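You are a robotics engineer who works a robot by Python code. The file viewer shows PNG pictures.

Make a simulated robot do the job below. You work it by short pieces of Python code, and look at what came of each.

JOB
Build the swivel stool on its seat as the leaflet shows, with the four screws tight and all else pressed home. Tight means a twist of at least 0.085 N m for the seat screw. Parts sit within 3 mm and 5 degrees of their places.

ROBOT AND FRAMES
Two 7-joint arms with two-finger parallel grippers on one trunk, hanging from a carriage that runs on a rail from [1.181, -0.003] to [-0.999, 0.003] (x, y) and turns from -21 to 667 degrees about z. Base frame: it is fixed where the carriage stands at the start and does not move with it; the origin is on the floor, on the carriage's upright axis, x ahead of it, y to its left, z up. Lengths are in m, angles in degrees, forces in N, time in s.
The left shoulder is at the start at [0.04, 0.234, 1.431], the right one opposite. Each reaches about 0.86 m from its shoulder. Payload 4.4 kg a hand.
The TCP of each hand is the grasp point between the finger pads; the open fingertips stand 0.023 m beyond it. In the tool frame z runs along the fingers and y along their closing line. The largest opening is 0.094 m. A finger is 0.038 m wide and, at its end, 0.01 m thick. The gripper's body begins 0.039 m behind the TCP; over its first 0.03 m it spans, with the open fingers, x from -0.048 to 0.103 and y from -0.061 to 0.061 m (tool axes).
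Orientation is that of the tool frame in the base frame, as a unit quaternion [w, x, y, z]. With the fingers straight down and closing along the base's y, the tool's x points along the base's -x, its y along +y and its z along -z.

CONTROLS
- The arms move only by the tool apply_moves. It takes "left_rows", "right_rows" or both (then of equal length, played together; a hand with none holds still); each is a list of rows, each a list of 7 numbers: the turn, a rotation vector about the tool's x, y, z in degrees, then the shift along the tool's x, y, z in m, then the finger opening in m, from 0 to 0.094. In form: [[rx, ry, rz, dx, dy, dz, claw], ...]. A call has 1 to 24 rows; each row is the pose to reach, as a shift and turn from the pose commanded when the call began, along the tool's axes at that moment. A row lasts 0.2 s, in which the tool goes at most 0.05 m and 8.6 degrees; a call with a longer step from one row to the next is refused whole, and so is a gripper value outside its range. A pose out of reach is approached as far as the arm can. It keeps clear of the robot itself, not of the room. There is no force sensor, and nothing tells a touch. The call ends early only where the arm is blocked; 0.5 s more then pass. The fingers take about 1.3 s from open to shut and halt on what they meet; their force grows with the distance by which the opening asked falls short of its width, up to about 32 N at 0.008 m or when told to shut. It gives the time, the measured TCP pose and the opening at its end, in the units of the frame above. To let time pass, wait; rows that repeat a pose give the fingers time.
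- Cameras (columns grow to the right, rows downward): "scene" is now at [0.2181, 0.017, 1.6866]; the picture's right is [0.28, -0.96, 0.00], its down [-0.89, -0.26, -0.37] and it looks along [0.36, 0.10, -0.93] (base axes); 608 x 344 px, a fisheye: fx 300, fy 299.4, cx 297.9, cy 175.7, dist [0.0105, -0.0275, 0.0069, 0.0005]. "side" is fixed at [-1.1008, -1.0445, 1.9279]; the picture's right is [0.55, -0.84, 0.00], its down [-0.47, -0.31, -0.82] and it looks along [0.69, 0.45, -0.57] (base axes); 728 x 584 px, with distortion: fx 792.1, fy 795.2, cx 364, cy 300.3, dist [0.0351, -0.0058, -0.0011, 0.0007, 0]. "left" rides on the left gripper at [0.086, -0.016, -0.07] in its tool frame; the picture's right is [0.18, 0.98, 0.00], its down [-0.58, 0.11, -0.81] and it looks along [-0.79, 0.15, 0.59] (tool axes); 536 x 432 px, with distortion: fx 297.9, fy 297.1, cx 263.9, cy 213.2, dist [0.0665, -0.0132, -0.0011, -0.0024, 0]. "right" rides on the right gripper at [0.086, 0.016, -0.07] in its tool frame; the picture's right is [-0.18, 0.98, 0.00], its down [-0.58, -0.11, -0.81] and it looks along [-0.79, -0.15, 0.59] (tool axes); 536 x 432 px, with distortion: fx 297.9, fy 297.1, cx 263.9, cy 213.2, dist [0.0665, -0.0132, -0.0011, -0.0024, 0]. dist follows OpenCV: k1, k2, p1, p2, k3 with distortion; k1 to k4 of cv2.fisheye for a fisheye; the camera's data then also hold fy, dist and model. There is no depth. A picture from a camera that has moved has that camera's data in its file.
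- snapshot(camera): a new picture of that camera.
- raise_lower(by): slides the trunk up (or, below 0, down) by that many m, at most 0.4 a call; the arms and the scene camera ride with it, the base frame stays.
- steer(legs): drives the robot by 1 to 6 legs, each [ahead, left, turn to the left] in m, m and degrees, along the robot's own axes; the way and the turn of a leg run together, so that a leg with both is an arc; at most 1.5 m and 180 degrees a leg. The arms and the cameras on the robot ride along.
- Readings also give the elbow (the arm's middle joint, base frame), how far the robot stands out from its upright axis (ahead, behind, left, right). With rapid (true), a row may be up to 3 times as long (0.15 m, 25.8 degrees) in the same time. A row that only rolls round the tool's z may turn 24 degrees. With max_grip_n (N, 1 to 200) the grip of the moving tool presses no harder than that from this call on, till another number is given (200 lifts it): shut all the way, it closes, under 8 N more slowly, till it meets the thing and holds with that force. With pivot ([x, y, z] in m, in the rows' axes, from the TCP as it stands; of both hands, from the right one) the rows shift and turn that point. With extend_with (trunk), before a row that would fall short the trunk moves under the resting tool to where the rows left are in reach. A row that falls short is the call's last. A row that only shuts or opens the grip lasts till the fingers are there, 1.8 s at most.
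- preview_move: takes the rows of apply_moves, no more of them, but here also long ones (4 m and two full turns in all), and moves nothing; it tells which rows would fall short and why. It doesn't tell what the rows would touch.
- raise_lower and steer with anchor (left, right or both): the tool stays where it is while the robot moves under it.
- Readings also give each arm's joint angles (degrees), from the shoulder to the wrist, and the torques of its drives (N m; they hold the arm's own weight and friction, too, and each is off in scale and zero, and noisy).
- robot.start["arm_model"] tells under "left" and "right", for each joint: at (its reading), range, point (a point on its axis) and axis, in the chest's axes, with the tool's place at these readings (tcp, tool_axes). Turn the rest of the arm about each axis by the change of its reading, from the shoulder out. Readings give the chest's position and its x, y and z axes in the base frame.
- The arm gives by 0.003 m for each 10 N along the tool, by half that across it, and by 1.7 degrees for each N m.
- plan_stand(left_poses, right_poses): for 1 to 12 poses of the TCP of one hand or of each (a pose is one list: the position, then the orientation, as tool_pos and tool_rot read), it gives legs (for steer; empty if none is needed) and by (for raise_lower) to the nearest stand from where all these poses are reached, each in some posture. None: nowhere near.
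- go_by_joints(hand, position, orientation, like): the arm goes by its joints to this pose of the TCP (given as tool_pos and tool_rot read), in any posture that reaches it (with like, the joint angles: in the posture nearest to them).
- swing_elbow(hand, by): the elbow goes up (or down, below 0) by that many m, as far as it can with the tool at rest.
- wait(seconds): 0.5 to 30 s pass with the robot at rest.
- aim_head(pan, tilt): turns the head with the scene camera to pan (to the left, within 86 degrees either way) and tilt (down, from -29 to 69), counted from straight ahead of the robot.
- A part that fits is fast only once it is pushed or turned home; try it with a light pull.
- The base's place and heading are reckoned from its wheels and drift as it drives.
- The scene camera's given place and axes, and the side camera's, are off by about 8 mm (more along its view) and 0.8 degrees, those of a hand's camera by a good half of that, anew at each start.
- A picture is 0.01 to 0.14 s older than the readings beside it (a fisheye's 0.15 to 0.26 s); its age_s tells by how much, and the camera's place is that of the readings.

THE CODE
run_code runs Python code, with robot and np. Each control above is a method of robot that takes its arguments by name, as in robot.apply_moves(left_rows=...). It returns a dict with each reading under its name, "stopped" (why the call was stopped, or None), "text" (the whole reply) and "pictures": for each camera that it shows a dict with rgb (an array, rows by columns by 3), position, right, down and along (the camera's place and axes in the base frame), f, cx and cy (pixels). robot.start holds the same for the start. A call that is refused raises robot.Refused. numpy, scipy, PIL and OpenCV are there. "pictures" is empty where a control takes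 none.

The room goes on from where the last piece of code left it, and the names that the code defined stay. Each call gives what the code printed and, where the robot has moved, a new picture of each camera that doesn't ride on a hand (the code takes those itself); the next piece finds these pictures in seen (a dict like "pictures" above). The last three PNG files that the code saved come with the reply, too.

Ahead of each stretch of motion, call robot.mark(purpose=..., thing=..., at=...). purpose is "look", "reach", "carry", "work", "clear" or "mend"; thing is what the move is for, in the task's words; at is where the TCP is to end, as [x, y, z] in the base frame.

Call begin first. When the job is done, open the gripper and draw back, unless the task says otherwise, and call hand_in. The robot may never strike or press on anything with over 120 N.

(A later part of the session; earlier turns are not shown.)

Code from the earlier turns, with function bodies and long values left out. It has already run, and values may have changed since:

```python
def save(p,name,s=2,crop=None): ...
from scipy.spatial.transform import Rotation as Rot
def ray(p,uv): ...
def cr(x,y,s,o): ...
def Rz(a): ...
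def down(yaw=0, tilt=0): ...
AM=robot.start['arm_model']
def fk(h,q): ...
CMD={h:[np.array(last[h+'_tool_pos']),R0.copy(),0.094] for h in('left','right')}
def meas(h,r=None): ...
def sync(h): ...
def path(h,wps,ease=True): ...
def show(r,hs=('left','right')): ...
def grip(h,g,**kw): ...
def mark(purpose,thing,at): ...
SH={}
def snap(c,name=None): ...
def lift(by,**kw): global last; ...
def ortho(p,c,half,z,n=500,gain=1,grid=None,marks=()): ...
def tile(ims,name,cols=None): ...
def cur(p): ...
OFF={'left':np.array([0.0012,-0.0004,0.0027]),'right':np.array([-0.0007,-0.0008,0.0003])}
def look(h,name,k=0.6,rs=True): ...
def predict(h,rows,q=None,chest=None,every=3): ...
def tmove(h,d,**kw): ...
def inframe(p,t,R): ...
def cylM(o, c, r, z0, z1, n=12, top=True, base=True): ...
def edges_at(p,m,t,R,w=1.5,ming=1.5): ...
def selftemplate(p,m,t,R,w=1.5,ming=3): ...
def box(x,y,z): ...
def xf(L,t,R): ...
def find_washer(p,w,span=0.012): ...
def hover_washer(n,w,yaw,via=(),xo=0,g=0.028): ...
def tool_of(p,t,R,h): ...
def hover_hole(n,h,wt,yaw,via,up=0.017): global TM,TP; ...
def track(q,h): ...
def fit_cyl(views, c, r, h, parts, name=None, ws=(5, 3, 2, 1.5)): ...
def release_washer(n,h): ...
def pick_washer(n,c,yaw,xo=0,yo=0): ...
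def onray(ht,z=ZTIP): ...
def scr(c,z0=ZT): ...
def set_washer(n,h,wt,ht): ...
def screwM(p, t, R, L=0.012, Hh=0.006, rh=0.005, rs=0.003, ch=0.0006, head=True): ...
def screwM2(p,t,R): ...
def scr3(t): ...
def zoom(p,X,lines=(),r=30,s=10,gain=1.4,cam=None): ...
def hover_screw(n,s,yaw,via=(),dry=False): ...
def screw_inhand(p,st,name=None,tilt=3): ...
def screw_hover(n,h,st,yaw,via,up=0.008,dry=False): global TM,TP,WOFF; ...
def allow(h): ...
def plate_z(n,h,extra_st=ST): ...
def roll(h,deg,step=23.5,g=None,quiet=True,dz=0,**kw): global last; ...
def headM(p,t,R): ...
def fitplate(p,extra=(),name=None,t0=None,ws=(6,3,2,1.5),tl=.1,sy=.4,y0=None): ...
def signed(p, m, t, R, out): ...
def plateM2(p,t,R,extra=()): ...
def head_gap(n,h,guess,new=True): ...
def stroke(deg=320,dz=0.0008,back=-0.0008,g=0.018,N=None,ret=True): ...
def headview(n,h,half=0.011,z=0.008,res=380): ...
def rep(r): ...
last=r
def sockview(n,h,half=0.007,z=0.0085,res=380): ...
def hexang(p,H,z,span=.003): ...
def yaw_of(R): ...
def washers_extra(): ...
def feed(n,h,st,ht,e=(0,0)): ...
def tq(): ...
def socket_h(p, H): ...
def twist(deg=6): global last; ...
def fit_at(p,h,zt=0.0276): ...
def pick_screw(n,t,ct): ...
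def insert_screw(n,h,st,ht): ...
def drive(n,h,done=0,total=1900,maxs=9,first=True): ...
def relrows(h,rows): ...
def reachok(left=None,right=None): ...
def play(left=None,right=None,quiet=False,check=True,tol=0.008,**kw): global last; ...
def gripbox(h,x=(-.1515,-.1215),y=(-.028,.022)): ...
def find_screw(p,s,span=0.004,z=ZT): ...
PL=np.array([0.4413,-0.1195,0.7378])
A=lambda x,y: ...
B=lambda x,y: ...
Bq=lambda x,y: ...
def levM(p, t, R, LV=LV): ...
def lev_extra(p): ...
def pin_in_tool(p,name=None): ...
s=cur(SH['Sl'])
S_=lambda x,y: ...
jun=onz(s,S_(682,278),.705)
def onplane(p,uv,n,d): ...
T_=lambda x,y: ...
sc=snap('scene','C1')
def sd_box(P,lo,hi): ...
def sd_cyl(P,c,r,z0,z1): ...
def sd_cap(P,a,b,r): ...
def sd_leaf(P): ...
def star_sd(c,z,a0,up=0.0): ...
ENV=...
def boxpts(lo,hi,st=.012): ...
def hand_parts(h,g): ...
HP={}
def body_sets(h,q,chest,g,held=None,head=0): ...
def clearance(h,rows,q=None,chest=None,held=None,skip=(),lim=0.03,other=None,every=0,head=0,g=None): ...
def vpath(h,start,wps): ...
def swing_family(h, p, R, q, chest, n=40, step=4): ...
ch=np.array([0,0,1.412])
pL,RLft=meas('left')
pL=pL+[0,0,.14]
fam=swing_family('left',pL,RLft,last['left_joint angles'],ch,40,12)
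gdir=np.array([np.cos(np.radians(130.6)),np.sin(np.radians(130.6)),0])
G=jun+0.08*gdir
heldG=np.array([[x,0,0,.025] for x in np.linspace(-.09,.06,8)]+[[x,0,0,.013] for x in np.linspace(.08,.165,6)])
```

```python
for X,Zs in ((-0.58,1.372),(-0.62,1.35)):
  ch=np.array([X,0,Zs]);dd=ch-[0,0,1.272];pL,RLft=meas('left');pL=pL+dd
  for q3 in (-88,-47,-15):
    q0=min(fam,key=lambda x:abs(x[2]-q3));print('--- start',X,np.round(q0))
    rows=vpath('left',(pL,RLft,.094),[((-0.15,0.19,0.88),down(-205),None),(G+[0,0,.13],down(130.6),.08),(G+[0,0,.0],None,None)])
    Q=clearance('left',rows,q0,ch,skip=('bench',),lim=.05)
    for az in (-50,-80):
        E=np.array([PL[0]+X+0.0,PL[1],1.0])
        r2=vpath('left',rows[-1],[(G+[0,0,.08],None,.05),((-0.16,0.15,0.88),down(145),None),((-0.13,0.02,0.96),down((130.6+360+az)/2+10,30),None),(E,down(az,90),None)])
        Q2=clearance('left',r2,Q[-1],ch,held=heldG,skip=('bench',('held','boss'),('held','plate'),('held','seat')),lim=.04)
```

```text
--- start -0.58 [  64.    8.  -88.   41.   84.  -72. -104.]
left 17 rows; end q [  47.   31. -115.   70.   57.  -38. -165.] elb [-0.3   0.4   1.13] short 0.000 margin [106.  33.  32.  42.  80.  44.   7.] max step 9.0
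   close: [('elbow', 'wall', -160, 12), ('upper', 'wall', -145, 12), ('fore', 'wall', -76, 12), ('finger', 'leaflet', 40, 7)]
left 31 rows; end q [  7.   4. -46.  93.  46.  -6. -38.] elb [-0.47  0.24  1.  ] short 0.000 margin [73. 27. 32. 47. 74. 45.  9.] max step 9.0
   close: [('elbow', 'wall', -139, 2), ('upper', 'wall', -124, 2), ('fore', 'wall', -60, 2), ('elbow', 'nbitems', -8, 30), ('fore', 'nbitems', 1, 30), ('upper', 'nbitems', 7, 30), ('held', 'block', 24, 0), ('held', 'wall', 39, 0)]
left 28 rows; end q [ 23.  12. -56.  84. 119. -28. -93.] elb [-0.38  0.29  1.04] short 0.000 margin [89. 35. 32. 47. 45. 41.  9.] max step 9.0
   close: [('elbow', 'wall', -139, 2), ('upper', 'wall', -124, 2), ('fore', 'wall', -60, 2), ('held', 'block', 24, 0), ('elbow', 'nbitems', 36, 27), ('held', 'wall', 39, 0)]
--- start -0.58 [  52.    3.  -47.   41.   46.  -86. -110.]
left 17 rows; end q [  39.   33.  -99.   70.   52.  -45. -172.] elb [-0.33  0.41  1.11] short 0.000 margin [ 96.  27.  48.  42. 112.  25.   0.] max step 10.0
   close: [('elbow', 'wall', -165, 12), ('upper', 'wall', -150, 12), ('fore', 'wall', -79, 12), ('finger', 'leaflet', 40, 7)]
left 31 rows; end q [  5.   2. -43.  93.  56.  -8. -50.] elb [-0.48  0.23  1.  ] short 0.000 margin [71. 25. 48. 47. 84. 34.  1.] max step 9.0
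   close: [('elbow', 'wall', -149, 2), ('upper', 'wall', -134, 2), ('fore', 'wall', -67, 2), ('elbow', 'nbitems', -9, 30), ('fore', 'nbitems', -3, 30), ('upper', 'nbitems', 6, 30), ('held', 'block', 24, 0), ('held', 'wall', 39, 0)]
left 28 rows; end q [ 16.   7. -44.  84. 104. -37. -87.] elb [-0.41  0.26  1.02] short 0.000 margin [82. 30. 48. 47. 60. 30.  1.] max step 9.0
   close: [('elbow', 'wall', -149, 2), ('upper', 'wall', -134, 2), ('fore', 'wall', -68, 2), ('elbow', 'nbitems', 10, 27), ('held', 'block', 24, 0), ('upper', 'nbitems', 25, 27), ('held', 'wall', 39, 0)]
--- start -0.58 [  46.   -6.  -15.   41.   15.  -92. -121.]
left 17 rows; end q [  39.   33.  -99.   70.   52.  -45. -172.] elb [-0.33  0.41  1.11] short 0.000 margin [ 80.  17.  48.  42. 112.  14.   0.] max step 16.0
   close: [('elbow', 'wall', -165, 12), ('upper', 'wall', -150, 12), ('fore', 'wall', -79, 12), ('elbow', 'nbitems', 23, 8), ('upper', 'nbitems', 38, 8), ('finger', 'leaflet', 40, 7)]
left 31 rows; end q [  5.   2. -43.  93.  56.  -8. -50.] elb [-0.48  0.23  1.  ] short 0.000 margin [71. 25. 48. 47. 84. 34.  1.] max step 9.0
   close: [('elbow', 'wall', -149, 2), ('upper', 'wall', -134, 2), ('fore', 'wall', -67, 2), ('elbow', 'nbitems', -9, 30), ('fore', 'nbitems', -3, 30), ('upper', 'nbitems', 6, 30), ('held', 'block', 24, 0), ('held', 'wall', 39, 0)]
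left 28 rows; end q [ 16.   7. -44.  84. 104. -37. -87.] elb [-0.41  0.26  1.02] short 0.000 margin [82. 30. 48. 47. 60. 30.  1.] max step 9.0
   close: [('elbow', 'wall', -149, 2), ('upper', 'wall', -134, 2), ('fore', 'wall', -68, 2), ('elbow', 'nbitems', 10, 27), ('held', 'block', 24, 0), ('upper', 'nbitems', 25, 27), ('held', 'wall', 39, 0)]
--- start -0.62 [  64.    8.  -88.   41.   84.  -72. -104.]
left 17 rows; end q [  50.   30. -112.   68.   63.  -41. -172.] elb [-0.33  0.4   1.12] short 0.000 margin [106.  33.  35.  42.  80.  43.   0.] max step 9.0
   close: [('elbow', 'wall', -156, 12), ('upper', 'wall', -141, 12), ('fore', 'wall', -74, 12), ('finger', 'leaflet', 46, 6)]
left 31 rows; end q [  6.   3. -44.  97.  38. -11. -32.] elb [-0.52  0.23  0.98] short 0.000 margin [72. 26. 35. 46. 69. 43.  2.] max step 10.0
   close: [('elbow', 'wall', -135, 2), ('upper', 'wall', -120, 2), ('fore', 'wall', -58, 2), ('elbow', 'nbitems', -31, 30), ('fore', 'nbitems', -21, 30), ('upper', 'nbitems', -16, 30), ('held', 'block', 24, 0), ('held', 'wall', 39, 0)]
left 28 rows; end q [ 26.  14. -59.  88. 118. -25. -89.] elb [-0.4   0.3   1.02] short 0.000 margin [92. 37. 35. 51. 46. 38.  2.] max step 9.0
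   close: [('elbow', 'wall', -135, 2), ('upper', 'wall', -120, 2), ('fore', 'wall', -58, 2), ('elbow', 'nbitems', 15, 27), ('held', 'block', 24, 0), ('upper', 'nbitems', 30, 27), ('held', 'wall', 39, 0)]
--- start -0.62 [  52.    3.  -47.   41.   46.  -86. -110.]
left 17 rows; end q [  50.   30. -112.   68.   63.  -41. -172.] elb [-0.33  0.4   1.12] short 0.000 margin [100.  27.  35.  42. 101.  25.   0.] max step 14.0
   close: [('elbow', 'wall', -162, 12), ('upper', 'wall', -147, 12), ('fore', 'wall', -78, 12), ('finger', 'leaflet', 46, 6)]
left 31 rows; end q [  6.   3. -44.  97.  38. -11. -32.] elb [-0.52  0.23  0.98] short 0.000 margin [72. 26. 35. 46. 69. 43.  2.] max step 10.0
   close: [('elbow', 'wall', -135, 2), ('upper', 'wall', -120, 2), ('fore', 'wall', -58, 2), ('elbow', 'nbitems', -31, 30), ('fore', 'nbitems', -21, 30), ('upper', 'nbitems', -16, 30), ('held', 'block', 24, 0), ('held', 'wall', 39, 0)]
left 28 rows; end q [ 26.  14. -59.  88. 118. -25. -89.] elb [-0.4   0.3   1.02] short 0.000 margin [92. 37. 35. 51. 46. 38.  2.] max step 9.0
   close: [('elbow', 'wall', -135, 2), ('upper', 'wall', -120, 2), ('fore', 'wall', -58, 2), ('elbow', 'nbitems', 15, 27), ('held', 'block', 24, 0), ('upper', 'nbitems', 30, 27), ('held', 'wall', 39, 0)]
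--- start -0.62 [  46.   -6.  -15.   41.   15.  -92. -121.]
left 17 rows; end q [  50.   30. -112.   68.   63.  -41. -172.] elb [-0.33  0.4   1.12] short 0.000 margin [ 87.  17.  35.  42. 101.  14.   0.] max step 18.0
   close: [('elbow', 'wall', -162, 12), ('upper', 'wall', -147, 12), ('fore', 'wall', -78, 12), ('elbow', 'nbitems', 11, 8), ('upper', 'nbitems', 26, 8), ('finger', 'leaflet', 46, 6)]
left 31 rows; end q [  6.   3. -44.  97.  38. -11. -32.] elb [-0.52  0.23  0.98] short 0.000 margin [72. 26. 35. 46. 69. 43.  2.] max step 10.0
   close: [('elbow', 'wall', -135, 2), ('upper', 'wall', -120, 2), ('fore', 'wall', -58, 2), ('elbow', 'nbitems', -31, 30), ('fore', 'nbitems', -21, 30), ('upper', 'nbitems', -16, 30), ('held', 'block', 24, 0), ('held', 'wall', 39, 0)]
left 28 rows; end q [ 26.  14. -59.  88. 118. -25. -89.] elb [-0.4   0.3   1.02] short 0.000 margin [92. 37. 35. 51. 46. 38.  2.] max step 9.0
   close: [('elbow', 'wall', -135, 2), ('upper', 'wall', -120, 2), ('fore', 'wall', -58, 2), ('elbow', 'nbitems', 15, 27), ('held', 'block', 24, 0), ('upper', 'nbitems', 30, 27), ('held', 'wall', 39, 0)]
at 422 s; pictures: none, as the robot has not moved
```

```python
heldA=heldG*[-1,1,1,1]
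for X,Zs in ((-0.58,1.372),(-0.55,1.41)):
  ch=np.array([X,0,Zs]);dd=ch-[0,0,1.272];pL,RLft=meas('left');pL=pL+dd
  for q3 in (-88,-39,-7):
    q0=min(fam,key=lambda x:abs(x[2]-q3));print('--- start',X,np.round(q0))
    rows=vpath('left',(pL,RLft,.094),[((-0.15,0.19,0.89),down(-75),None),(G+[0,0,.13],down(-49.4),.08),(G+[0,0,.0],None,None)])
    Q=clearance('left',rows,q0,ch,skip=('bench',),lim=.05)
    for az in (-60,-100):
        E=np.array([PL[0]+X+0.0,PL[1],1.0])
        r2=vpath('left',rows[-1],[(G+[0,0,.08],None,.05),((-0.16,0.15,0.88),down(-35),None),((-0.13,0.02,0.96),down((-49+180+az)/2+10,-30),None),(E,down(az+180,-90),None)])
        Q2=clearance('left',r2,Q[-1],ch,held=heldA,skip=('bench',('held','boss'),('held','plate'),('held','seat')),lim=.04)
```

```text
--- start -0.58 [  64.    8.  -88.   41.   84.  -72. -104.]
left 16 rows; end q [ 34.  33. -90.  70.  49. -48.   4.] elb [-0.35  0.41  1.1 ] short 0.000 margin [100.  33.  55.  43.  81.  44.  73.] max step 13.0
   close: [('elbow', 'wall', -171, 11), ('upper', 'wall', -156, 11), ('fore', 'wall', -84, 11), ('cam', 'nb', 36, 14), ('cam', 'wall', 46, 12), ('cam', 'leaflet', 47, 5)]
left 30 rows; end q [  5.  -0. -37.  91.  81. -24. 103.] elb [-0.48  0.22  1.  ] short 0.000 margin [71. 23. 57. 47. 83. 27. 60.] max step 9.0
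   close: [('elbow', 'wall', -150, 2), ('upper', 'wall', -135, 2), ('fore', 'wall', -68, 2), ('elbow', 'nbitems', -9, 29), ('fore', 'nbitems', 0, 29), ('upper', 'nbitems', 6, 29), ('held', 'block', 24, 0), ('cam', 'nb', 36, 0), ('held', 'wall', 39, 0)]
left 26 rows; end q [ 22.   2. -39.  73. 105. -64.  89.] elb [-0.38  0.22  1.03] short 0.000 margin [88. 25. 57. 47. 59. 21. 82.] max step 9.0
   close: [('elbow', 'wall', -150, 2), ('upper', 'wall', -135, 2), ('fore', 'wall', -68, 2), ('held', 'block', 24, 0), ('elbow', 'nbitems', 32, 25), ('cam', 'nb', 36, 0), ('held', 'wall', 39, 0)]
--- start -0.58 [  50.    1.  -39.   41.   38.  -88. -112.]
left 16 rows; end q [  3.  12. -17.  70.  13. -70. -37.] elb [-0.49  0.3   1.01] short 0.000 margin [ 66.  25. 108.  43. 126.  15.  63.] max step 10.0
   close: [('fore', 'nbitems', -29, 14), ('elbow', 'wall', -24, 10), ('upper', 'wall', -9, 10), ('elbow', 'nbitems', -4, 14), ('fore', 'nb', 6, 15), ('upper', 'nbitems', 11, 14), ('fore', 'wall', 26, 11), ('cam', 'nb', 36, 14), ('cam', 'wall', 46, 12), ('cam', 'leaflet', 47, 5)]
left 30 rows; end q [ -5. -23. -10.  91.  66. -51.  90.] elb [-0.54  0.08  1.03] short 0.027 margin [ 61.   0. 127.  47.  98.   0.  80.] max step 37.0
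   close: [('fore', 'nbitems', -29, 0), ('elbow', 'wall', -8, 1), ('elbow', 'nbitems', -8, 4), ('upper', 'wall', 7, 1), ('upper', 'nbitems', 7, 4), ('fore', 'nb', 13, 0), ('held', 'block', 24, 0), ('fore', 'wall', 33, 1), ('cam', 'nb', 36, 0), ('held', 'wall', 39, 0)]
left 26 rows; end q [ 13. -21.  -3.  73.  70. -91.  88.] elb [-0.43  0.1   1.04] short 0.000 margin [ 67.   2. 111.  47.  94.   0.  84.] max step 24.0
   close: [('fore', 'nbitems', -29, 0), ('elbow', 'wall', -8, 1), ('elbow', 'nbitems', -8, 4), ('upper', 'wall', 7, 1), ('upper', 'nbitems', 7, 4), ('fore', 'nb', 13, 0), ('held', 'block', 24, 0), ('fore', 'wall', 33, 1), ('cam', 'nb', 36, 0), ('held', 'wall', 39, 0)]
--- start -0.58 [  46.   -9.   -7.   41.    7.  -92. -124.]
left 16 rows; end q [  3. -10.  18.  70. -11. -71. -63.] elb [-0.49  0.18  1.  ] short 0.000 margin [ 66.   9. 129.  43. 151.  11.  50.] max step 10.0
   close: [('fore', 'nbitems', -29, 14), ('elbow', 'nbitems', -6, 14), ('fore', 'nb', 5, 15), ('upper', 'nbitems', 9, 14), ('cam', 'nb', 36, 14), ('cam', 'wall', 46, 12), ('cam', 'leaflet', 47, 5)]
left 30 rows; end q [ -5. -23. -10.  91.  66. -51.  90.] elb [-0.54  0.08  1.03] short 0.027 margin [ 61.   0. 127.  47.  98.   0.  80.] max step 37.0
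   close: [('fore', 'nbitems', -29, 0), ('elbow', 'nbitems', -6, 0), ('upper', 'nbitems', 9, 0), ('fore', 'nb', 12, 0), ('held', 'block', 24, 0), ('cam', 'nb', 36, 0), ('held', 'wall', 39, 0)]
left 26 rows; end q [ 13. -22.  -1.  73.  69. -93.  88.] elb [-0.43  0.09  1.04] short 0.047 margin [ 67.   0. 118.  47.  95.   0.  84.] max step 51.0
   close: [('fore', 'nbitems', -29, 0), ('elbow', 'nbitems', -6, 0), ('upper', 'nbitems', 9, 0), ('fore', 'nb', 12, 0), ('held', 'block', 24, 0), ('cam', 'nb', 36, 0), ('held', 'wall', 39, 0)]
--- start -0.55 [  64.    8.  -88.   41.   84.  -72. -104.]
left 16 rows; end q [ 30.  31. -90.  64.  46. -44.   4.] elb [-0.34  0.4   1.12] short 0.000 margin [96. 33. 55. 43. 81. 44. 74.] max step 13.0
   close: [('elbow', 'wall', -166, 11), ('upper', 'wall', -151, 11), ('fore', 'wall', -81, 11), ('cam', 'nb', 36, 14), ('cam', 'wall', 46, 12)]
left 30 rows; end q [  2.  -5. -30.  84.  89. -30.  87.] elb [-0.47  0.19  1.04] short 0.000 margin [68. 18. 57. 48. 75. 28. 68.] max step 10.0
   close: [('elbow', 'wall', -143, 2), ('upper', 'wall', -128, 2), ('fore', 'wall', -64, 2), ('held', 'block', 24, 0), ('elbow', 'nbitems', 29, 28), ('fore', 'nbitems', 30, 29), ('cam', 'nb', 36, 0), ('held', 'wall', 39, 0)]
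left 26 rows; end q [ 21.  -2. -35.  65. 103. -68.  83.] elb [-0.35  0.21  1.07] short 0.000 margin [87. 21. 57. 48. 61. 22. 88.] max step 10.0
   close: [('elbow', 'wall', -143, 2), ('upper', 'wall', -128, 2), ('fore', 'wall', -64, 2), ('held', 'block', 24, 0), ('cam', 'nb', 36, 0), ('held', 'wall', 39, 0)]
--- start -0.55 [  50.    1.  -39.   41.   38.  -88. -112.]
left 16 rows; end q [  2.  11. -18.  64.  12. -63. -37.] elb [-0.47  0.29  1.04] short 0.000 margin [ 62.  25. 108.  43. 126.  19.  63.] max step 11.0
   close: [('elbow', 'wall', -24, 9), ('upper', 'wall', -9, 9), ('fore', 'nbitems', -6, 15), ('fore', 'nb', 20, 15), ('fore', 'wall', 26, 11), ('elbow', 'nbitems', 31, 15), ('cam', 'nb', 36, 14), ('cam', 'wall', 46, 12), ('upper', 'nbitems', 46, 15)]
left 30 rows; end q [ -4. -23.  -7.  84.  72. -51.  82.] elb [-0.5   0.08  1.07] short 0.011 margin [ 62.   0. 129.  48.  92.   0.  87.] max step 25.0
   close: [('fore', 'nbitems', -6, 0), ('elbow', 'wall', -5, 1), ('upper', 'wall', 10, 1), ('held', 'block', 24, 0), ('fore', 'nb', 26, 0), ('elbow', 'nbitems', 26, 5), ('fore', 'wall', 35, 1), ('cam', 'nb', 36, 0), ('held', 'wall', 39, 0)]
left 26 rows; end q [ 15. -23.   3.  65.  66. -93.  80.] elb [-0.39  0.09  1.08] short 0.030 margin [ 63.   0. 123.  48.  98.   0.  92.] max step 43.0
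   close: [('fore', 'nbitems', -6, 0), ('elbow', 'wall', -4, 1), ('upper', 'wall', 11, 1), ('held', 'block', 24, 0), ('fore', 'nb', 26, 0), ('elbow', 'nbitems', 26, 5), ('fore', 'wall', 35, 1), ('cam', 'nb', 36, 0), ('held', 'wall', 39, 0)]
--- start -0.55 [  46.   -9.   -7.   41.    7.  -92. -124.]
left 16 rows; end q [  2.  -9.  18.  64. -11. -63. -63.] elb [-0.47  0.18  1.04] short 0.000 margin [ 62.   9. 129.  43. 152.  14.  50.] max step 11.0
   close: [('fore', 'nbitems', -7, 14), ('fore', 'nb', 20, 15), ('elbow', 'nbitems', 30, 14), ('cam', 'nb', 36, 14), ('upper', 'nbitems', 45, 14), ('cam', 'wall', 46, 12)]
left 30 rows; end q [ -4. -23.  -7.  84.  72. -51.  82.] elb [-0.5   0.08  1.07] short 0.011 margin [ 62.   0. 129.  48.  92.   0.  87.] max step 25.0
   close: [('fore', 'nbitems', -7, 0), ('held', 'block', 24, 0), ('fore', 'nb', 26, 0), ('elbow', 'nbitems', 30, 0), ('cam', 'nb', 36, 0), ('held', 'wall', 39, 0)]
left 26 rows; end q [ 15. -23.   3.  65.  66. -93.  80.] elb [-0.39  0.09  1.08] short 0.030 margin [ 63.   0. 123.  48.  98.   0.  92.] max step 43.0
   close: [('fore', 'nbitems', -7, 0), ('held', 'block', 24, 0), ('fore', 'nb', 26, 0), ('elbow', 'nbitems', 30, 0), ('cam', 'nb', 36, 0), ('held', 'wall', 39, 0)]
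at 422 s; pictures: none, as the robot has not moved
```

```python
import time
ARM={}
for h in ('left','right'):
    m=AM[h];ax=np.array(m['axis'],float);ax/=np.linalg.norm(ax,axis=1)[:,None]
    K=np.array([[[0,-a[2],a[1]],[a[2],0,-a[0]],[-a[1],a[0],0]] for a in ax])
    ARM[h]=dict(ax=ax,K=K,K2=K@K,p=np.array(m['point'],float),at=np.array(m['at'],float),tcp=np.array(m['tcp']),T=np.array(m['tool_axes']).T,lo=np.array(m['range'])[:,0],hi=np.array(m['range'])[:,1])
I3=np.eye(3)
def fkJ(h,q):
    m=ARM[h];th=np.radians(q-m['at']);Rs=I3+np.sin(th)[:,None,None]*m['K']+(1-np.cos(th))[:,None,None]*m['K2'];R=I3;t=np.zeros(3);P=np.empty((7,3));A=np.empty((7,3))
    for i in range(7):
        P[i]=R@m['p'][i]+t;A[i]=R@m['ax'][i];R=R@Rs[i];t=P[i]-R@m['p'][i]
    a=R@m['tcp']+t;D=a-P
    J=np.empty((6,7));J[0]=A[:,1]*D[:,2]-A[:,2]*D[:,1];J[1]=A[:,2]*D[:,0]-A[:,0]*D[:,2];J[2]=A[:,0]*D[:,1]-A[:,1]*D[:,0];J[3:]=A.T
    return a,R@m['T'],P,J
def rerr(R,B):
    E=R@B.T;v=.5*np.array([E[2,1]-E[1,2],E[0,2]-E[2,0],E[1,0]-E[0,1]]);s=np.linalg.norm(v);return v if s<1e-9 else v/s*np.arctan2(s,(np.trace(E)-1)/2)
def fast(h,rows,q,chest,it=3):
    q=np.array(q,float);Q=[];PP=[];E=[]
    for p,R,*_ in rows:
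        for k in range(it):
            a,B,P,J=fkJ(h,q);e=np.r_[p-chest-a,rerr(R,B)];q=q+np.degrees(J.T@np.linalg.solve(J@J.T+1e-5*np.eye(6),e))
        Q.append(q);PP.append(P+chest);E.append(np.linalg.norm(e))
    return np.array(Q),np.array(PP),np.array(E)
def armscore(h,Q,PP,E,envs):
    m=ARM[h];mar=np.minimum(Q-m['lo'],m['hi']-Q).min()
    P=np.concatenate([PP[:,3],PP[:,5]]+[PP[:,3]*(1-s)+PP[:,5]*s for s in(.3,.55,.8)]+[PP[:,1]*(1-s)+PP[:,3]*s for s in(.7,)]);n=len(Q)
    r=np.r_[np.full(n,.07),np.full(n,.057),np.full(3*n,.046),np.full(n,.055)]
    c=min((ENV[e](P)-r).min() for e in envs)
    return c,mar,E.max(),np.abs(np.diff(Q,axis=0)).max()
t0=time.time();res=[]
pL0,RLft=meas('left')
for X in (0,-0.2,-0.4):
 for Zs in (1.43,1.49):
  ch=np.array([X,0,Zs]);pL=pL0+ch-[0,0,1.272]
  for ym in (0.06,0.13):
   for zm in (0.86,0.92):
    xm=max(min(pL[0]-.15,0.25),-0.05)
    rows=vpath('left',(pL,RLft,.094),[((xm,ym,zm+.02),down(-100,8),None),((-0.12,ym+.04,zm),down(-60),None),(G+[0,0,.13],down(-49.4),.08),(G,None,None)])
    for q3 in (-39,-15,9):
        q0=min(fam,key=lambda x:abs(x[2]-q3));Q,PP,E=fast('left',rows,q0,ch)
        res.append((armscore('left',Q,PP,E,('wall','nb','nbitems','leaflet')),X,Zs,ym,zm,q3,np.round(Q[-1])))
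print(time.time()-t0)
res.sort(key=lambda r:-min(r[0][0],r[0][1]*.006))
for r in res[:14]: print(np.round(r[0],3),r[1:])
print();
for r in [r for r in res if r[1]==0][:6]: print(np.round(r[0],3),r[1:])
```

```text
2.4265122413635254
[ 0.076 13.831  0.    11.924] (-0.2, 1.49, 0.13, 0.92, -15, array([-33.,  -3.,   6.,  65.,   2., -32., -58.]))
[ 0.076 13.644  0.    12.074] (-0.2, 1.49, 0.13, 0.86, -15, array([-33.,  -3.,   7.,  65.,   2., -32., -59.]))
[ 0.07  11.026  0.    11.551] (-0.2, 1.49, 0.06, 0.86, -15, array([-34.,   0.,   1.,  65.,   2., -32., -52.]))
[ 0.067 10.977  0.    10.765] (-0.2, 1.43, 0.13, 0.86, -15, array([-42.,  -4.,   6.,  84.,   2., -41., -58.]))
[ 0.063 12.15   0.    11.943] (-0.2, 1.49, 0.06, 0.92, -15, array([-34.,   1.,  -0.,  65.,   1., -31., -50.]))
[ 0.063 14.016  0.    12.272] (-0.4, 1.49, 0.13, 0.92, -15, array([-12.,  -3.,   8.,  58.,  -2., -45., -57.]))
[ 0.063 14.714  0.    12.3  ] (-0.4, 1.49, 0.13, 0.86, -15, array([-12.,  -3.,   8.,  58.,  -2., -45., -57.]))
[ 0.065 10.443  0.    10.026] (-0.2, 1.43, 0.06, 0.86, -15, array([-42.,   1.,   0.,  84.,   1., -41., -50.]))
[ 0.063 10.692  0.    12.496] (-0.4, 1.49, 0.06, 0.86, -15, array([-12.,  -2.,   6.,  58.,  -1., -46., -55.]))
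[ 0.063 10.248  0.    12.363] (-0.4, 1.49, 0.06, 0.92, -15, array([-12.,  -2.,   6.,  58.,  -1., -46., -55.]))
[ 0.067 10.108  0.    13.386] (-0.2, 1.43, 0.13, 0.92, -15, array([-42.,  -3.,   5.,  84.,   2., -41., -56.]))
[ 0.051  9.948  0.    12.51 ] (-0.2, 1.43, 0.06, 0.92, -15, array([-42.,   3.,  -2.,  84.,   1., -41., -47.]))
[ 0.034 14.039  0.     9.978] (-0.4, 1.43, 0.13, 0.86, -15, array([-19.,  -5.,   8.,  77.,  -2., -58., -58.]))
[ 0.034 13.658  0.    11.843] (-0.4, 1.43, 0.13, 0.92, -15, array([-19.,  -5.,   8.,  77.,  -2., -58., -57.]))

[ 0.067  0.029  0.    14.173] (0, 1.49, 0.13, 0.86, -15, array([-43.,   0.,   1.,  47.,  10.,  -4., -60.]))
[ 0.053 -0.079  0.    14.312] (0, 1.49, 0.06, 0.86, -15, array([-43.,   2.,  -2.,  47.,  -4.,  -4., -43.]))
[ 0.044 -5.221  0.    14.294] (0, 1.49, 0.06, 0.92, -15, array([-43.,   2.,  -3.,  47.,  -8.,  -4., -38.]))
[ 0.066 -5.802  0.    14.267] (0, 1.49, 0.13, 0.92, -15, array([-43.,   1.,   0.,  47.,   8.,  -4., -57.]))
[-0.044  5.143  0.002 14.311] (0, 1.49, 0.06, 0.86, -39, array([-42.,   6., -14.,  47., -44.,  -7.,   9.]))
[-0.046  2.782  0.001 14.172] (0, 1.49, 0.13, 0.86, -39, array([-43.,   4.,  -9.,  47., -32.,  -5.,  -8.]))
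at 422 s; pictures: none, as the robot has not moved
```

```python
def hand_coarse(h,g=.094):
    s=1 if h=='right' else -1
    return np.array([[0,sy*(g/2+.006),z,.02] for sy in(1,-1) for z in(.006,-.025)]+[[0,sy*.03,-.07,.04] for sy in(1,-1)]+[[-.028,0,-.07,.03],[.086,s*.016,-.08,.036],[0,0,-.125,.044]])
def fullscore(h,rows,q0,ch,envs,held=None,g=.094,k0=0,k1=None,detail=False):
    Q,PP,E=fast(h,rows,q0,ch);m=ARM[h];mar=np.minimum(Q-m['lo'],m['hi']-Q).min()
    n=len(Q);P=np.concatenate([PP[:,3],PP[:,5]]+[PP[:,3]*(1-s)+PP[:,5]*s for s in(.3,.55,.8)]+[PP[:,1]*.3+PP[:,3]*.7]);r=np.r_[np.full(n,.07),np.full(n,.057),np.full(3*n,.046),np.full(n,.055)]
    Hc=hand_coarse(h,g);Hc=Hc if held is None else np.r_[Hc,held];rr=rows[k0:k1]
    HPt=np.array([Hc[:,:3]@R.T+p for p,R,*_ in rr]);P2=HPt.reshape(-1,3);r2=np.tile(Hc[:,3],len(rr))
    PA=np.r_[P,P2];ra=np.r_[r,r2];D={e:float((ENV[e](PA)-ra).min()) for e in envs}
    D['trunk']=float((sd_box(np.r_[P[:5*n],P2]-ch,(-.094,-.155,-.145),(.11,.155,.13))-np.r_[r[:5*n],r2]).min())
    if held is not None:
        D['own']=min(float((sd_cap(HPt[i,-len(held):],PP[k0+i,3],PP[k0+i,5],.05)-held[:,3]).min()) for i in range(len(rr)))
    st=np.abs(np.diff(np.r_[[q0],Q],axis=0)).max();c=min(D.values())
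    sc=min(c,.05)+min(mar,10)*.004-max(st-16,0)*.003-E.max()*20
    return (sc,c,mar,st,Q,D) if detail else sc
def optimise(f,x0,sd,n=300,seed=0):
    rng=np.random.default_rng(seed);x=np.array(x0,float);b=f(x)
    for k in range(n):
        y=x+np.array(sd)*rng.normal(size=len(x))*(rng.random(len(x))<.5)*(1-.8*k/n);v=f(y)
        if v>b: x,b=y,v
    return x,b
ch=np.array([0,0,1.492]);pL=pL0+ch-[0,0,1.272];EN=('wall','nb','nbitems','leaflet','block','A','B','C','seat','boss','lever')
def out_rows(x): return vpath('left',(pL,RLft,.094),[(x[0:3],down(x[3],x[4]),None),(x[5:8],down(x[8],x[9]),None),(G+[0,0,.10],down(-49.4),.08)])
q0=min(fam,key=lambda x:abs(x[2]+15))
def f(x):
    rows=out_rows(x);return fullscore('left',rows,q0,ch,EN)-len(rows)*.0005
t0=time.time();xo,b=optimise(f,[.25,.12,.89,-100,12,-.08,.14,.83,-60,0],[.04,.02,.02,8,5,.03,.02,.015,6,4],150)
rows=out_rows(xo);r=fullscore('left',rows,q0,ch,EN,detail=True);print(np.round(xo,3),len(rows),r[:4],r[5],time.time()-t0);print(np.round(r[4][::3]))
rows=rows+vpath('left',rows[-1],[(G,None,None)]);Qo=clearance('left',rows,q0,ch,skip=('bench',),lim=.06)
```

```text
[   0.312    0.059    0.873 -101.262   36.901   -0.106    0.096    0.81   -79.138   11.776] 24 (np.float64(0.06045059023397144), 0.03596691065609258, np.float64(6.55748580928136), np.float64(9.272566192979482)) {'wall': 0.04185363213991498, 'nb': 0.03596691065609258, 'nbitems': 0.11813202029003647, 'leaflet': 0.03611029655626546, 'block': 0.05953633437512085, 'A': 0.05312971941209142, 'B': 0.181543793390956, 'C': 0.2955408840699097, 'seat': 0.10896084893807571, 'boss': 0.1583932484587135, 'lever': 0.17064489150947668, 'trunk': 0.09608923406213857} 5.941154718399048
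[[  43.   -6.  -14.   45.   15.  -93. -119.]
 [  22.   -6.  -10.   68.   18.  -96. -110.]
 [   4.   -8.   -4.   79.   22.  -90. -106.]
 [ -13.  -10.   -1.   85.   24.  -80. -106.]
 [ -31.  -12.   -1.   95.   17.  -69. -104.]
 [ -47.  -14.   -0.   95.   12.  -51. -103.]
 [ -57.  -16.    3.   87.   11.  -31. -103.]
 [ -59.  -13.   13.   83.   20.  -24.  -95.]]
left 28 rows; end q [-42.  -2.   7.  46.  37.  -5. -93.] elb [-0.19  0.23  1.19] short 0.000 margin [  7.   6. 129.  43. 127.  19.  53.] max step 13.0
   close: [('cam', 'nb', 36, 23), ('cam', 'leaflet', 42, 17), ('cam', 'wall', 46, 23), ('finger', 'leaflet', 49, 20), ('finger', 'A', 52, 14), ('body', 'leaflet', 59, 20), ('finger', 'block', 60, 17)]
at 422 s; pictures: none, as the robot has not moved
```

```python
qg=Qo[-1];stG=(G,down(-49.4),.05);heldA=np.array([[x,0,0,.025] for x in np.linspace(.095,-.06,6)]+[[x,0,0,.014] for x in np.linspace(-.09,-.165,4)])
def ret_rows(x): return vpath('left',stG,[(G+[0,0,.07],None,None),(x[0:3],down(x[3],x[4]),None),(x[5:8],down(x[8],x[9]),None),((PL[0]-.0,PL[1],1.10),down(x[10]+180,-90),None)])
def f(x):
    rows=ret_rows(x);r=fullscore('left',rows,qg,ch,EN,heldA,.05,k0=3,detail=True)
    c2=ch-[0,0,.13];r2=[((rows[-1][0]-[0,0,z]),rows[-1][1]) for z in (.13,.16,.19)];Q2,PP2,E2=fast('left',r2,r[4][-1],c2);s2=armscore('left',Q2,PP2,E2,('wall','leaflet'))
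    return r[0]+min(s2[0],.05)+min(s2[1],12)*.004-E2.max()*20-len(rows)*.0007
best=[]
for x0 in ([-.08,.10,.84,-10,-10,.2,0.02,.98,60,-40,-70],[-.08,.10,.84,0,0,.2,0.02,.98,80,-30,-50],[-.08,.10,.86,-30,-20,.2,0.02,1.0,40,-60,-90]):
    x,b=optimise(f,x0,[.03,.02,.02,10,8,.04,.03,.03,10,8,8],140);best.append((b,x));rows=ret_rows(x);r=fullscore('left',rows,qg,ch,EN,heldA,.05,k0=3,detail=True)
    print(round(b,4),np.round(x,3),len(rows),np.round(r[:4],3),{k:round(v,3) for k,v in r[5].items() if v<.06},np.round(r[4][-1]))
```

```text
-0.1979 [  -0.026    0.137    0.775    8.599    1.978    0.335    0.179    0.915   21.954  -33.21  -118.963] 29 [ -0.141   0.007 -25.031  13.488] {'nb': 0.058, 'leaflet': 0.007, 'block': 0.03, 'A': 0.054, 'trunk': 0.049, 'own': 0.031} [  54.  -43.   96.   53.  -27. -120.   41.]
-0.1959 [   0.034    0.116    0.758   11.083   -8.895    0.353    0.109    0.897   51.19   -52.332 -118.264] 27 [ -0.14   -0.001 -22.647  13.49 ] {'leaflet': -0.001, 'block': 0.021, 'A': 0.006, 'own': 0.048} [  53.  -44.   96.   54.  -26. -120.   41.]
-0.2007 [  -0.006    0.088    0.786   13.756   -5.941    0.37     0.178    0.872   21.269  -14.126 -118.095] 32 [ -0.142   0.02  -28.069  13.56 ] {'leaflet': 0.02, 'block': 0.027, 'A': 0.027, 'trunk': 0.035, 'own': 0.047} [  54.  -44.   98.   54.  -27. -120.   40.]
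at 422 s; pictures: none, as the robot has not moved
```

```python
def ret_rows(x): return vpath('left',stG,[(G+[0,0,.07],None,None),(x[0:3],down(x[3],x[4]),None),(x[5:8],down(x[8],x[9]),None),(x[11:14],down(x[14],x[15]),None),((PL[0]-.0,PL[1],1.10),down(x[10]+180,-90),None)])
best=[]
for x0 in ([-.08,.10,.83,-60,0,.25,0.02,.93,-50,0,-70,.38,-.04,1.05,60,-20],[-.08,.10,.83,-80,10,.28,0.04,.95,-60,10,-90,.42,-.04,1.05,50,-10],[-.08,.10,.83,-60,0,.25,0.02,.93,-50,0,-50,.38,-.04,1.05,90,-10]):
    x,b=optimise(f,x0,[.03,.02,.02,10,8,.04,.03,.03,12,8,8,.03,.03,.03,12,8],130);best.append((b,x));rows=ret_rows(x);r=fullscore('left',rows,qg,ch,EN,heldA,.05,k0=3,detail=True)
    print(round(b,4),np.round(x,3),len(rows),np.round(r[:4],3),{k:round(v,3) for k,v in r[5].items() if v<.06},np.round(r[4][-1]))
```

```text
-0.1762 [  -0.052    0.106    0.818  -65.837   -2.807    0.403    0.011    0.81   -29.133   14.691 -116.383    0.477    0.011    0.955    1.562  -34.718] 37 [ -0.112   0.028 -21.501  13.803] {'leaflet': 0.028, 'block': 0.041, 'A': 0.033, 'seat': 0.04, 'boss': 0.057, 'trunk': 0.029, 'own': 0.058} [  53.  -44.   97.   55.  -25. -119.   41.]
-0.143 [  -0.09     0.084    0.833  -43.351   28.457    0.361    0.06     0.923  -52.958   28.319 -121.841    0.573    0.044    0.95    41.211   -8.167] 42 [ -0.076   0.048 -18.85   13.854] {'leaflet': 0.048, 'own': 0.059} [  46.  -42.   78.   50.  -12. -123.   48.]
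-0.2024 [  -0.096    0.135    0.846  -72.972    4.671    0.287    0.004    0.797  -18.022   -2.909 -107.972    0.475    0.008    0.953    4.872  -32.069] 33 [ -0.131   0.026 -24.932  14.129] {'leaflet': 0.026, 'A': 0.029, 'seat': 0.038, 'boss': 0.033, 'lever': 0.06, 'trunk': 0.029} [  54.  -47.   99.   63.  -21. -117.   40.]
at 422 s; pictures: none, as the robot has not moved
```

```python
heldB=heldA*[-1,1,1,1]
def out_rows(x): return vpath('left',(pL,RLft,.094),[(x[0:3],down(x[3],x[4]),None),(x[5:8],down(x[8],x[9]),None),(x[10:13],down(x[13],x[14]),None),(G+[0,0,.10],down(130.6),.08)])
for q3 in (-88,-47):
    q0=min(fam,key=lambda x:abs(x[2]-q3))
    def f(x):
        rows=out_rows(x);return fullscore('left',rows,q0,ch,EN)-len(rows)*.0005
    xo,b=optimise(f,[.45,.10,.95,-60,0,.2,.10,.86,20,0,-.08,.12,.82,90,0],[.04,.03,.03,12,6,.04,.02,.02,12,6,.03,.02,.015,8,5],200)
    rows=out_rows(xo);r=fullscore('left',rows,q0,ch,EN,detail=True);print(q3,np.round(xo,3),len(rows),np.round(r[:4],3),{k:round(v,3) for k,v in r[5].items() if v<.06});print(np.round(r[4][::4]),np.round(r[4][-1]));globals()['xo%d'%-q3]=xo
```

```text
-88 [   0.355   -0.079    0.891 -116.138   29.42     0.3     -0.022    0.876   -6.668   20.023    0.013    0.117    0.8     83.683    3.19 ] 42 [ 0.032  0.011  5.459 11.803] {'wall': 0.011, 'leaflet': 0.012, 'block': 0.057, 'A': 0.032}
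[[  63.    9.  -88.   43.   84.  -71. -101.]
 [  52.   12.  -90.   62.   80.  -60.  -78.]
 [  39.    8.  -92.   65.   72.  -46.  -61.]
 [  32.   13.  -89.   76.   45.  -42.  -17.]
 [  20.   14.  -77.   82.   18.  -51.   19.]
 [   9.   10.  -66.   84.   -2.  -62.   45.]
 [  -3.    8.  -58.   86.  -14.  -69.   69.]
 [ -18.    9.  -49.   90.  -21.  -68.   94.]
 [ -31.    9.  -38.   90.  -22.  -61.  116.]
 [ -46.   10.  -26.   89.  -20.  -46.  138.]
 [ -60.    9.  -12.   82.  -16.  -22.  157.]] [-61.   9. -11.  80. -15. -20. 159.]
-47 [  0.414  -0.033   0.989 -33.82   -0.586   0.093   0.077   0.925  33.802   3.884  -0.153   0.149   0.813  89.387   7.549] 36 [ 0.068  0.05   4.702 10.424] {'wall': 0.05, 'leaflet': 0.05}
[[  51.    3.  -47.   43.   46.  -86. -106.]
 [  39.    5.  -45.   63.   37.  -90.  -66.]
 [  29.    2.  -43.   75.   24.  -93.  -31.]
 [  19.   -4.  -41.   80.   10.  -97.    1.]
 [  -3.   -1.  -39.   99.   -4.  -97.   29.]
 [ -29.    3.  -35.  112.  -17.  -85.   55.]
 [ -50.    2.  -27.  107.  -27.  -62.   85.]
 [ -59.   -5.  -13.   89.  -37.  -36.  116.]
 [ -61.   -2.   -4.   83.  -19.  -24.  131.]] [-61.   3.  -3.  80.  -4. -19. 138.]
at 422 s; pictures: none, as the robot has not moved
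```

```python
q0=min(fam,key=lambda x:abs(x[2]+47));rows=out_rows(xo47);rows=rows+vpath('left',rows[-1],[(G,None,None)]);Qo=clearance('left',rows,q0,ch,skip=('bench',),lim=.05);qg=Qo[-1];stG=(G,down(130.6),.05)
def ret_rows(x): return vpath('left',stG,[(G+[0,0,.07],None,None),(x[0:3],down(x[3],x[4]),None),(x[5:8],down(x[8],x[9]),None),((PL[0]-.0,PL[1],1.10),down(x[10],90),None)])
def f(x):
    rows=ret_rows(x);r=fullscore('left',rows,qg,ch,EN,heldB,.05,k0=3,detail=True)
    c2=ch-[0,0,.13];r2=[((rows[-1][0]-[0,0,z]),rows[-1][1]) for z in (.13,.16,.19)];Q2,PP2,E2=fast('left',r2,r[4][-1],c2);s2=armscore('left',Q2,PP2,E2,('wall','leaflet'))
    return r[0]+min(s2[0],.05)+min(s2[1],12)*.004-E2.max()*20-len(rows)*.0007
best=[]
for x0 in ([-.08,.10,.84,90,10,.2,0.02,.98,20,40,-50],[-.08,.10,.84,110,0,.2,0.0,.95,40,20,-30]):
    x,b=optimise(f,x0,[.03,.02,.02,10,8,.04,.03,.03,10,8,8],160);best.append((b,x));rows=ret_rows(x);r=fullscore('left',rows,qg,ch,EN,heldB,.05,k0=3,detail=True)
    print(round(b,4),np.round(x,3),len(rows),np.round(r[:4],3),{k:round(v,3) for k,v in r[5].items() if v<.06},np.round(r[4][-1]))
```

```text
left 40 rows; end q [-42.   1.  -1.  46.   1.  -4. 132.] elb [-0.19  0.24  1.19] short 0.000 margin [  5.  13. 100.  31. 118.  17.  40.] max step 13.0
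   close: []
0.1476 [ -0.097   0.066   0.822 107.689  -3.391   0.096   0.033   0.904   3.326  17.364 -40.079] 33 [ 0.077  0.047  8.126 13.662] {'wall': 0.049, 'leaflet': 0.052, 'block': 0.047} [  2.  -1. -43.  90. -50.  -3.  51.]
0.1618 [ -0.105   0.057   0.814  96.243 -16.14    0.154  -0.062   0.912  33.502  14.414 -11.741] 28 [ 0.084  0.05   8.973 13.86 ] {'leaflet': 0.053, 'block': 0.05} [ 10.  -2. -61.  84. -81. -49.  89.]
at 422 s; pictures: none, as the robot has not moved
```

```python
xr=best[1][1]
mark('clear','lever',CMD['right'][0]+OFF['right']+[0,0,.22])
grip('right',0.032,quiet=True)
lift(0.22)
mark('reach','gas lift',G)
last=robot.swing_elbow(hand='left',by=-0.053);sync('left');OFF['left']=np.zeros(3);show(last,('left',))
p=look('right','Rl17',0.6);save(p,'a.png',2)
```

```text
left pos [0.622  0.089  1.0471] err [ 2.  -1.   2.1] rot [0.  0.  0.1] grip 0.0941 q [64.1, 8.3, -88.0, 41.3, 83.9, -71.9, -103.1] elb [0.3774, 0.2586, 1.3274] tq [24.36, -1.15, 6.58, 2.37, 0.04, -0.23, 0.26]
right pos [ 0.3899 -0.1229  0.9864] err [-2.6  1.8  3.6] rot [-0.3  0.3  0.3] grip 0.0316 q [20.1, 24.7, -53.5, 99.1, 30.3, -91.6, 49.5] elb [0.1787, -0.3664, 1.1685] tq [12.35, 1.97, 5.05, 6.39, -0.11, 0.0, 0.0]
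t 425.8 chest [0.0008, -0.0011, 1.4909] stopped None
left pos [0.6218 0.0894 1.0472] err [0. 0. 0.] rot [0. 0. 0.] grip 0.0941 q [52.3, 3.6, -49.9, 40.7, 48.9, -84.8, -109.2] elb [0.3475, 0.2334, 1.2814] tq [23.32, -2.35, 4.87, 6.38, 0.04, -0.1, 0.32]
t 427.2 chest [0.0004, 0.0003, 1.4916] stopped None
Rl17 tcp [ 0.3909 -0.1232  0.9864] off [-1.6  1.5  3.6] cam-meas [ 0.4 -1.2  1.2] rot [-0.36  0.22  0.26]
at 427 s; pictures: scene, side, a.png
```

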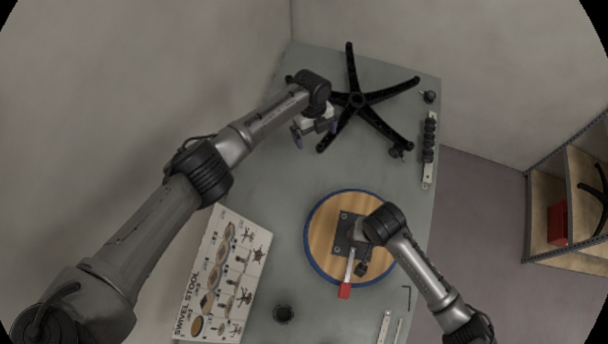

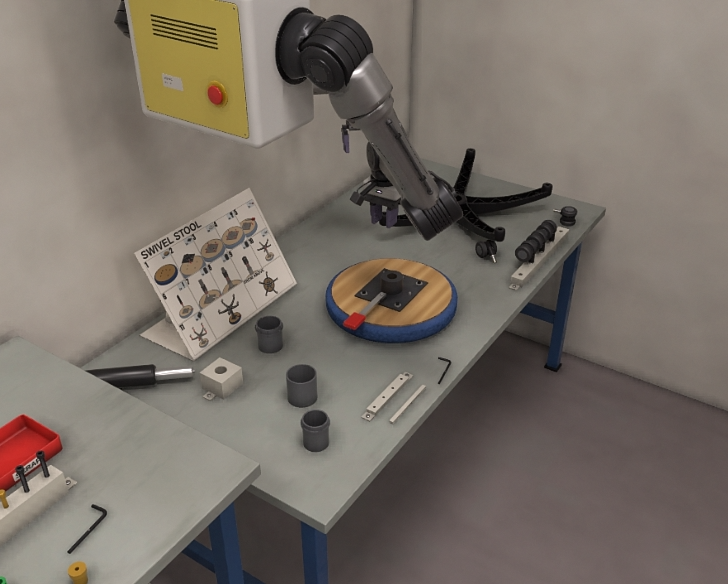

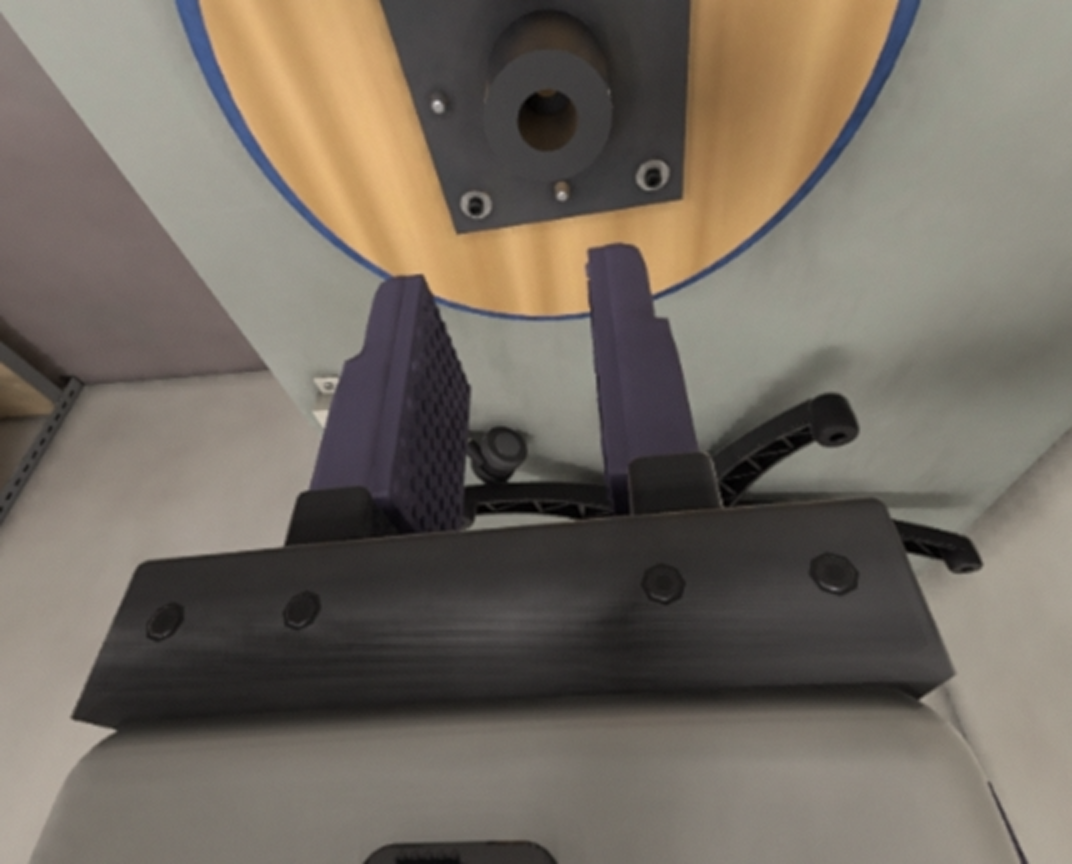

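```python
def arm_env(h,Q,chest,g,head=0):
    P=[];Rr=[]
    for q in Q:
        a,B,pts,_=fkJ(h,np.array(q,float));Hc=hand_coarse(h,g);X=np.r_[Hc[:,:3]@B.T+a,np.linspace(pts[3],pts[5],6),np.linspace(pts[1],pts[3],5)];P.append(X@Rz(head).T+chest);Rr.append(np.r_[Hc[:,3],.07,[.05]*4,.057,[.06]*5])
    P=np.concatenate(P);Rr=np.concatenate(Rr)
    return lambda X:(np.linalg.norm(X[:,None]-P[None],axis=2)-Rr).min(1)
ch=np.array(last['chest position']);OBS=np.array([PL[0]+.005,PL[1]-.10,0.99])
rr=path('right',[(OBS+[0,-.02,0],down(60,20),.09),(OBS,down(92,30),.094)])
QR=clearance('right',rr,lim=.05)
ENV['rarm']=arm_env('right',QR[[4,8,-1]],ch,.094)
pL,RLft=CMD['left'][:2];q0=np.array(last['left_joint angles'])
def f(x):
    rows=out_rows(x);return fullscore('left',rows,q0,ch,EN+('rarm',))-len(rows)*.0005
x0=xo47.copy();x0[1]=.04
xo,b=optimise(f,x0,[.04,.03,.03,12,6,.04,.02,.02,12,6,.03,.02,.015,8,5],200)
rows=out_rows(xo);r=fullscore('left',rows,q0,ch,EN+('rarm',),detail=True);print(np.round(xo,3),len(rows),np.round(r[:4],3),{k:round(v,3) for k,v in r[5].items() if v<.06})
oth=[body_sets('right',q,ch,.094)[0] for q in QR];Qo=clearance('left',rows,other=oth,lim=.06,every=4,skip=('rarm',));print(reachok(rows,rr))
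```

```text
right 14 rows; end q [ 29.  44. -60.  88.  78. -57. -66.] elb [ 0.2  -0.47  1.25] short 0.000 margin [ 86.  49.  87.  44.  86.  26. 106.] max step 11.0
   close: []
[  0.478  -0.007   0.938 -36.427  16.347   0.13    0.15    0.894  32.269  -4.604  -0.162   0.145   0.804 100.3    -0.041] 36 [0.07  0.05  5.314 9.133] {'wall': 0.052, 'leaflet': 0.05}
3 [ 43.   6. -46.  55.  44. -82. -79.] elb [0.31 0.25 1.23] short 0.0
7 [ 31.   5. -42.  66.  32. -77. -45.] elb [0.25 0.25 1.18] short 0.0
11 [ 20.   0. -37.  71.  15. -72. -13.] elb [0.19 0.22 1.15] short 0.0
15 [  1.   0. -31.  89.   1. -79.  14.] elb [0.08 0.22 1.12] short 0.0
19 [-22.   1. -22. 105.  -5. -82.  34.] elb [-0.07  0.23  1.13] short 0.0
23 [-43.  -3. -10. 109.  -7. -70.  52.] elb [-0.19  0.21  1.2 ] short 0.0
27 [-56. -13.  -0.  98.  -9. -44.  70.] elb [-0.24  0.15  1.26] short 0.0
31 [-59. -17.  11.  82.   1. -21.  84.] elb [-0.25  0.13  1.28] short 0.0
35 [-60. -10.  15.  80.  22. -22.  94.] elb [-0.27  0.18  1.28] short 0.0
left 36 rows; end q [-60. -10.  15.  80.  22. -22.  94.] elb [-0.27  0.18  1.28] short 0.000 margin [  6.   4.  98.  34. 115.  30.  66.] max step 9.0
   close: [('finger', 'leaflet', 50, 24), ('elbow', 'wall', 53, 4)]
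(True, 'every row is in reach')
at 427 s; pictures: scene, side
```

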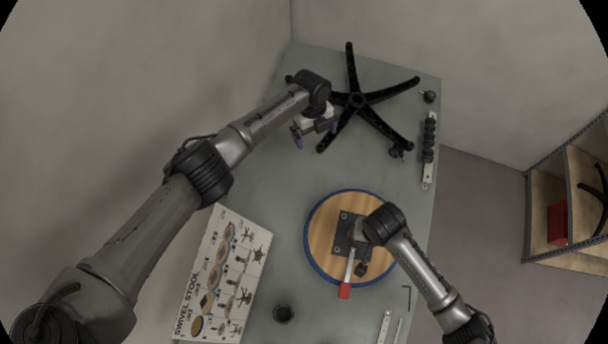

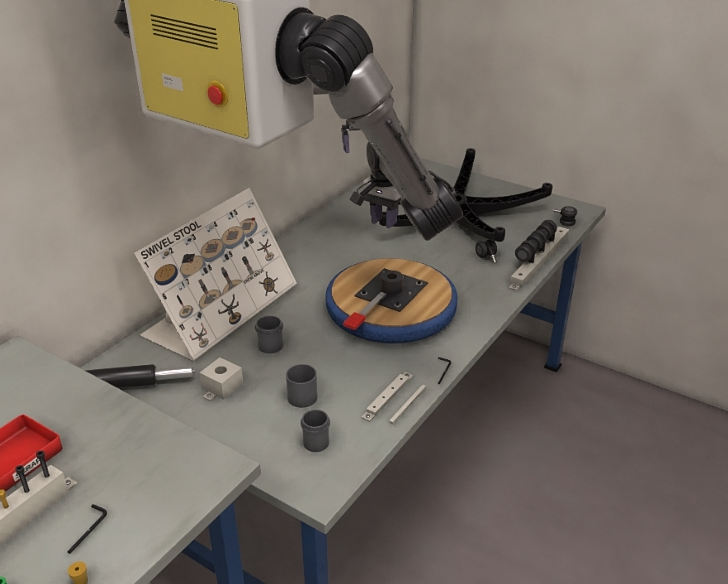

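```python
def playchk(left=None,right=None,cuts=(),Q=None,maxdev=0.03,**kw):
    N=max(len(left or []),len(right or []));ok,t=reachok(left,right)
    if not ok: raise RuntimeError('preview: '+t)
    pad=lambda v:None if not v else list(v)+[v[-1]]*(N-len(v));L,Rr=pad(left),pad(right);b=[0]+list(cuts)+[N]
    for i,j in zip(b[:-1],b[1:]):
        play(L[i:j] if L and i<len(left) else None,Rr[i:j] if Rr and i<len(right) else None,quiet=j<N,check=False,**kw)
        for h,q in (Q or {}).items():
            qq=q[min(j,len(q))-1];d=np.linalg.norm(fk(h,qq)[2][3]-fk(h,np.array(last[h+'_joint angles']))[2][3])
            print('row',j,h,'elbow off prediction %.0f mm'%(d*1e3),last[h+'_joint angles'])
            if d>maxdev and j<N: raise RuntimeError('posture differs')
mark('reach','gas lift',G)
playchk(rows,rr,(15,),{'left':Qo,'right':QR},tol=.012)
p=look('left','Lg1');save(p,'a.png',2)
```

```text
row 15 left elbow off prediction 7 mm [7.9, 0.5, -34.7, 82.6, 4.5, -75.3, 9.8]
row 15 right elbow off prediction 4 mm [30.2, 43.9, -60.9, 88.2, 78.6, -56.7, -64.9]
left pos [-0.1988  0.2413  0.8049] err [-1.  -1.  -0.1] rot [-0.2 -0.1 -0.1] grip 0.0798 q [-61.3, -2.6, 4.6, 80.2, 8.8, -19.1, 117.7] elb [-0.2712, 0.223, 1.2853] tq [-14.63, -1.2, 1.69, 2.53, -0.13, -0.33, 0.18]
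t 435.3 chest [0.0005, 0.0004, 1.4913] stopped None
row 36 left elbow off prediction 43 mm [-61.3, -2.6, 4.6, 80.2, 8.8, -19.1, 117.7]
row 36 right elbow off prediction 4 mm [30.2, 43.9, -60.9, 88.3, 78.5, -56.7, -64.8]
Lg1 tcp [-0.1984  0.2414  0.8055] off [-0.7 -0.8  0.5] cam-meas [0.8 0.2 1.2] rot [ 0.01 -0.07 -0.12]
at 435 s; pictures: scene, side, a.png
```

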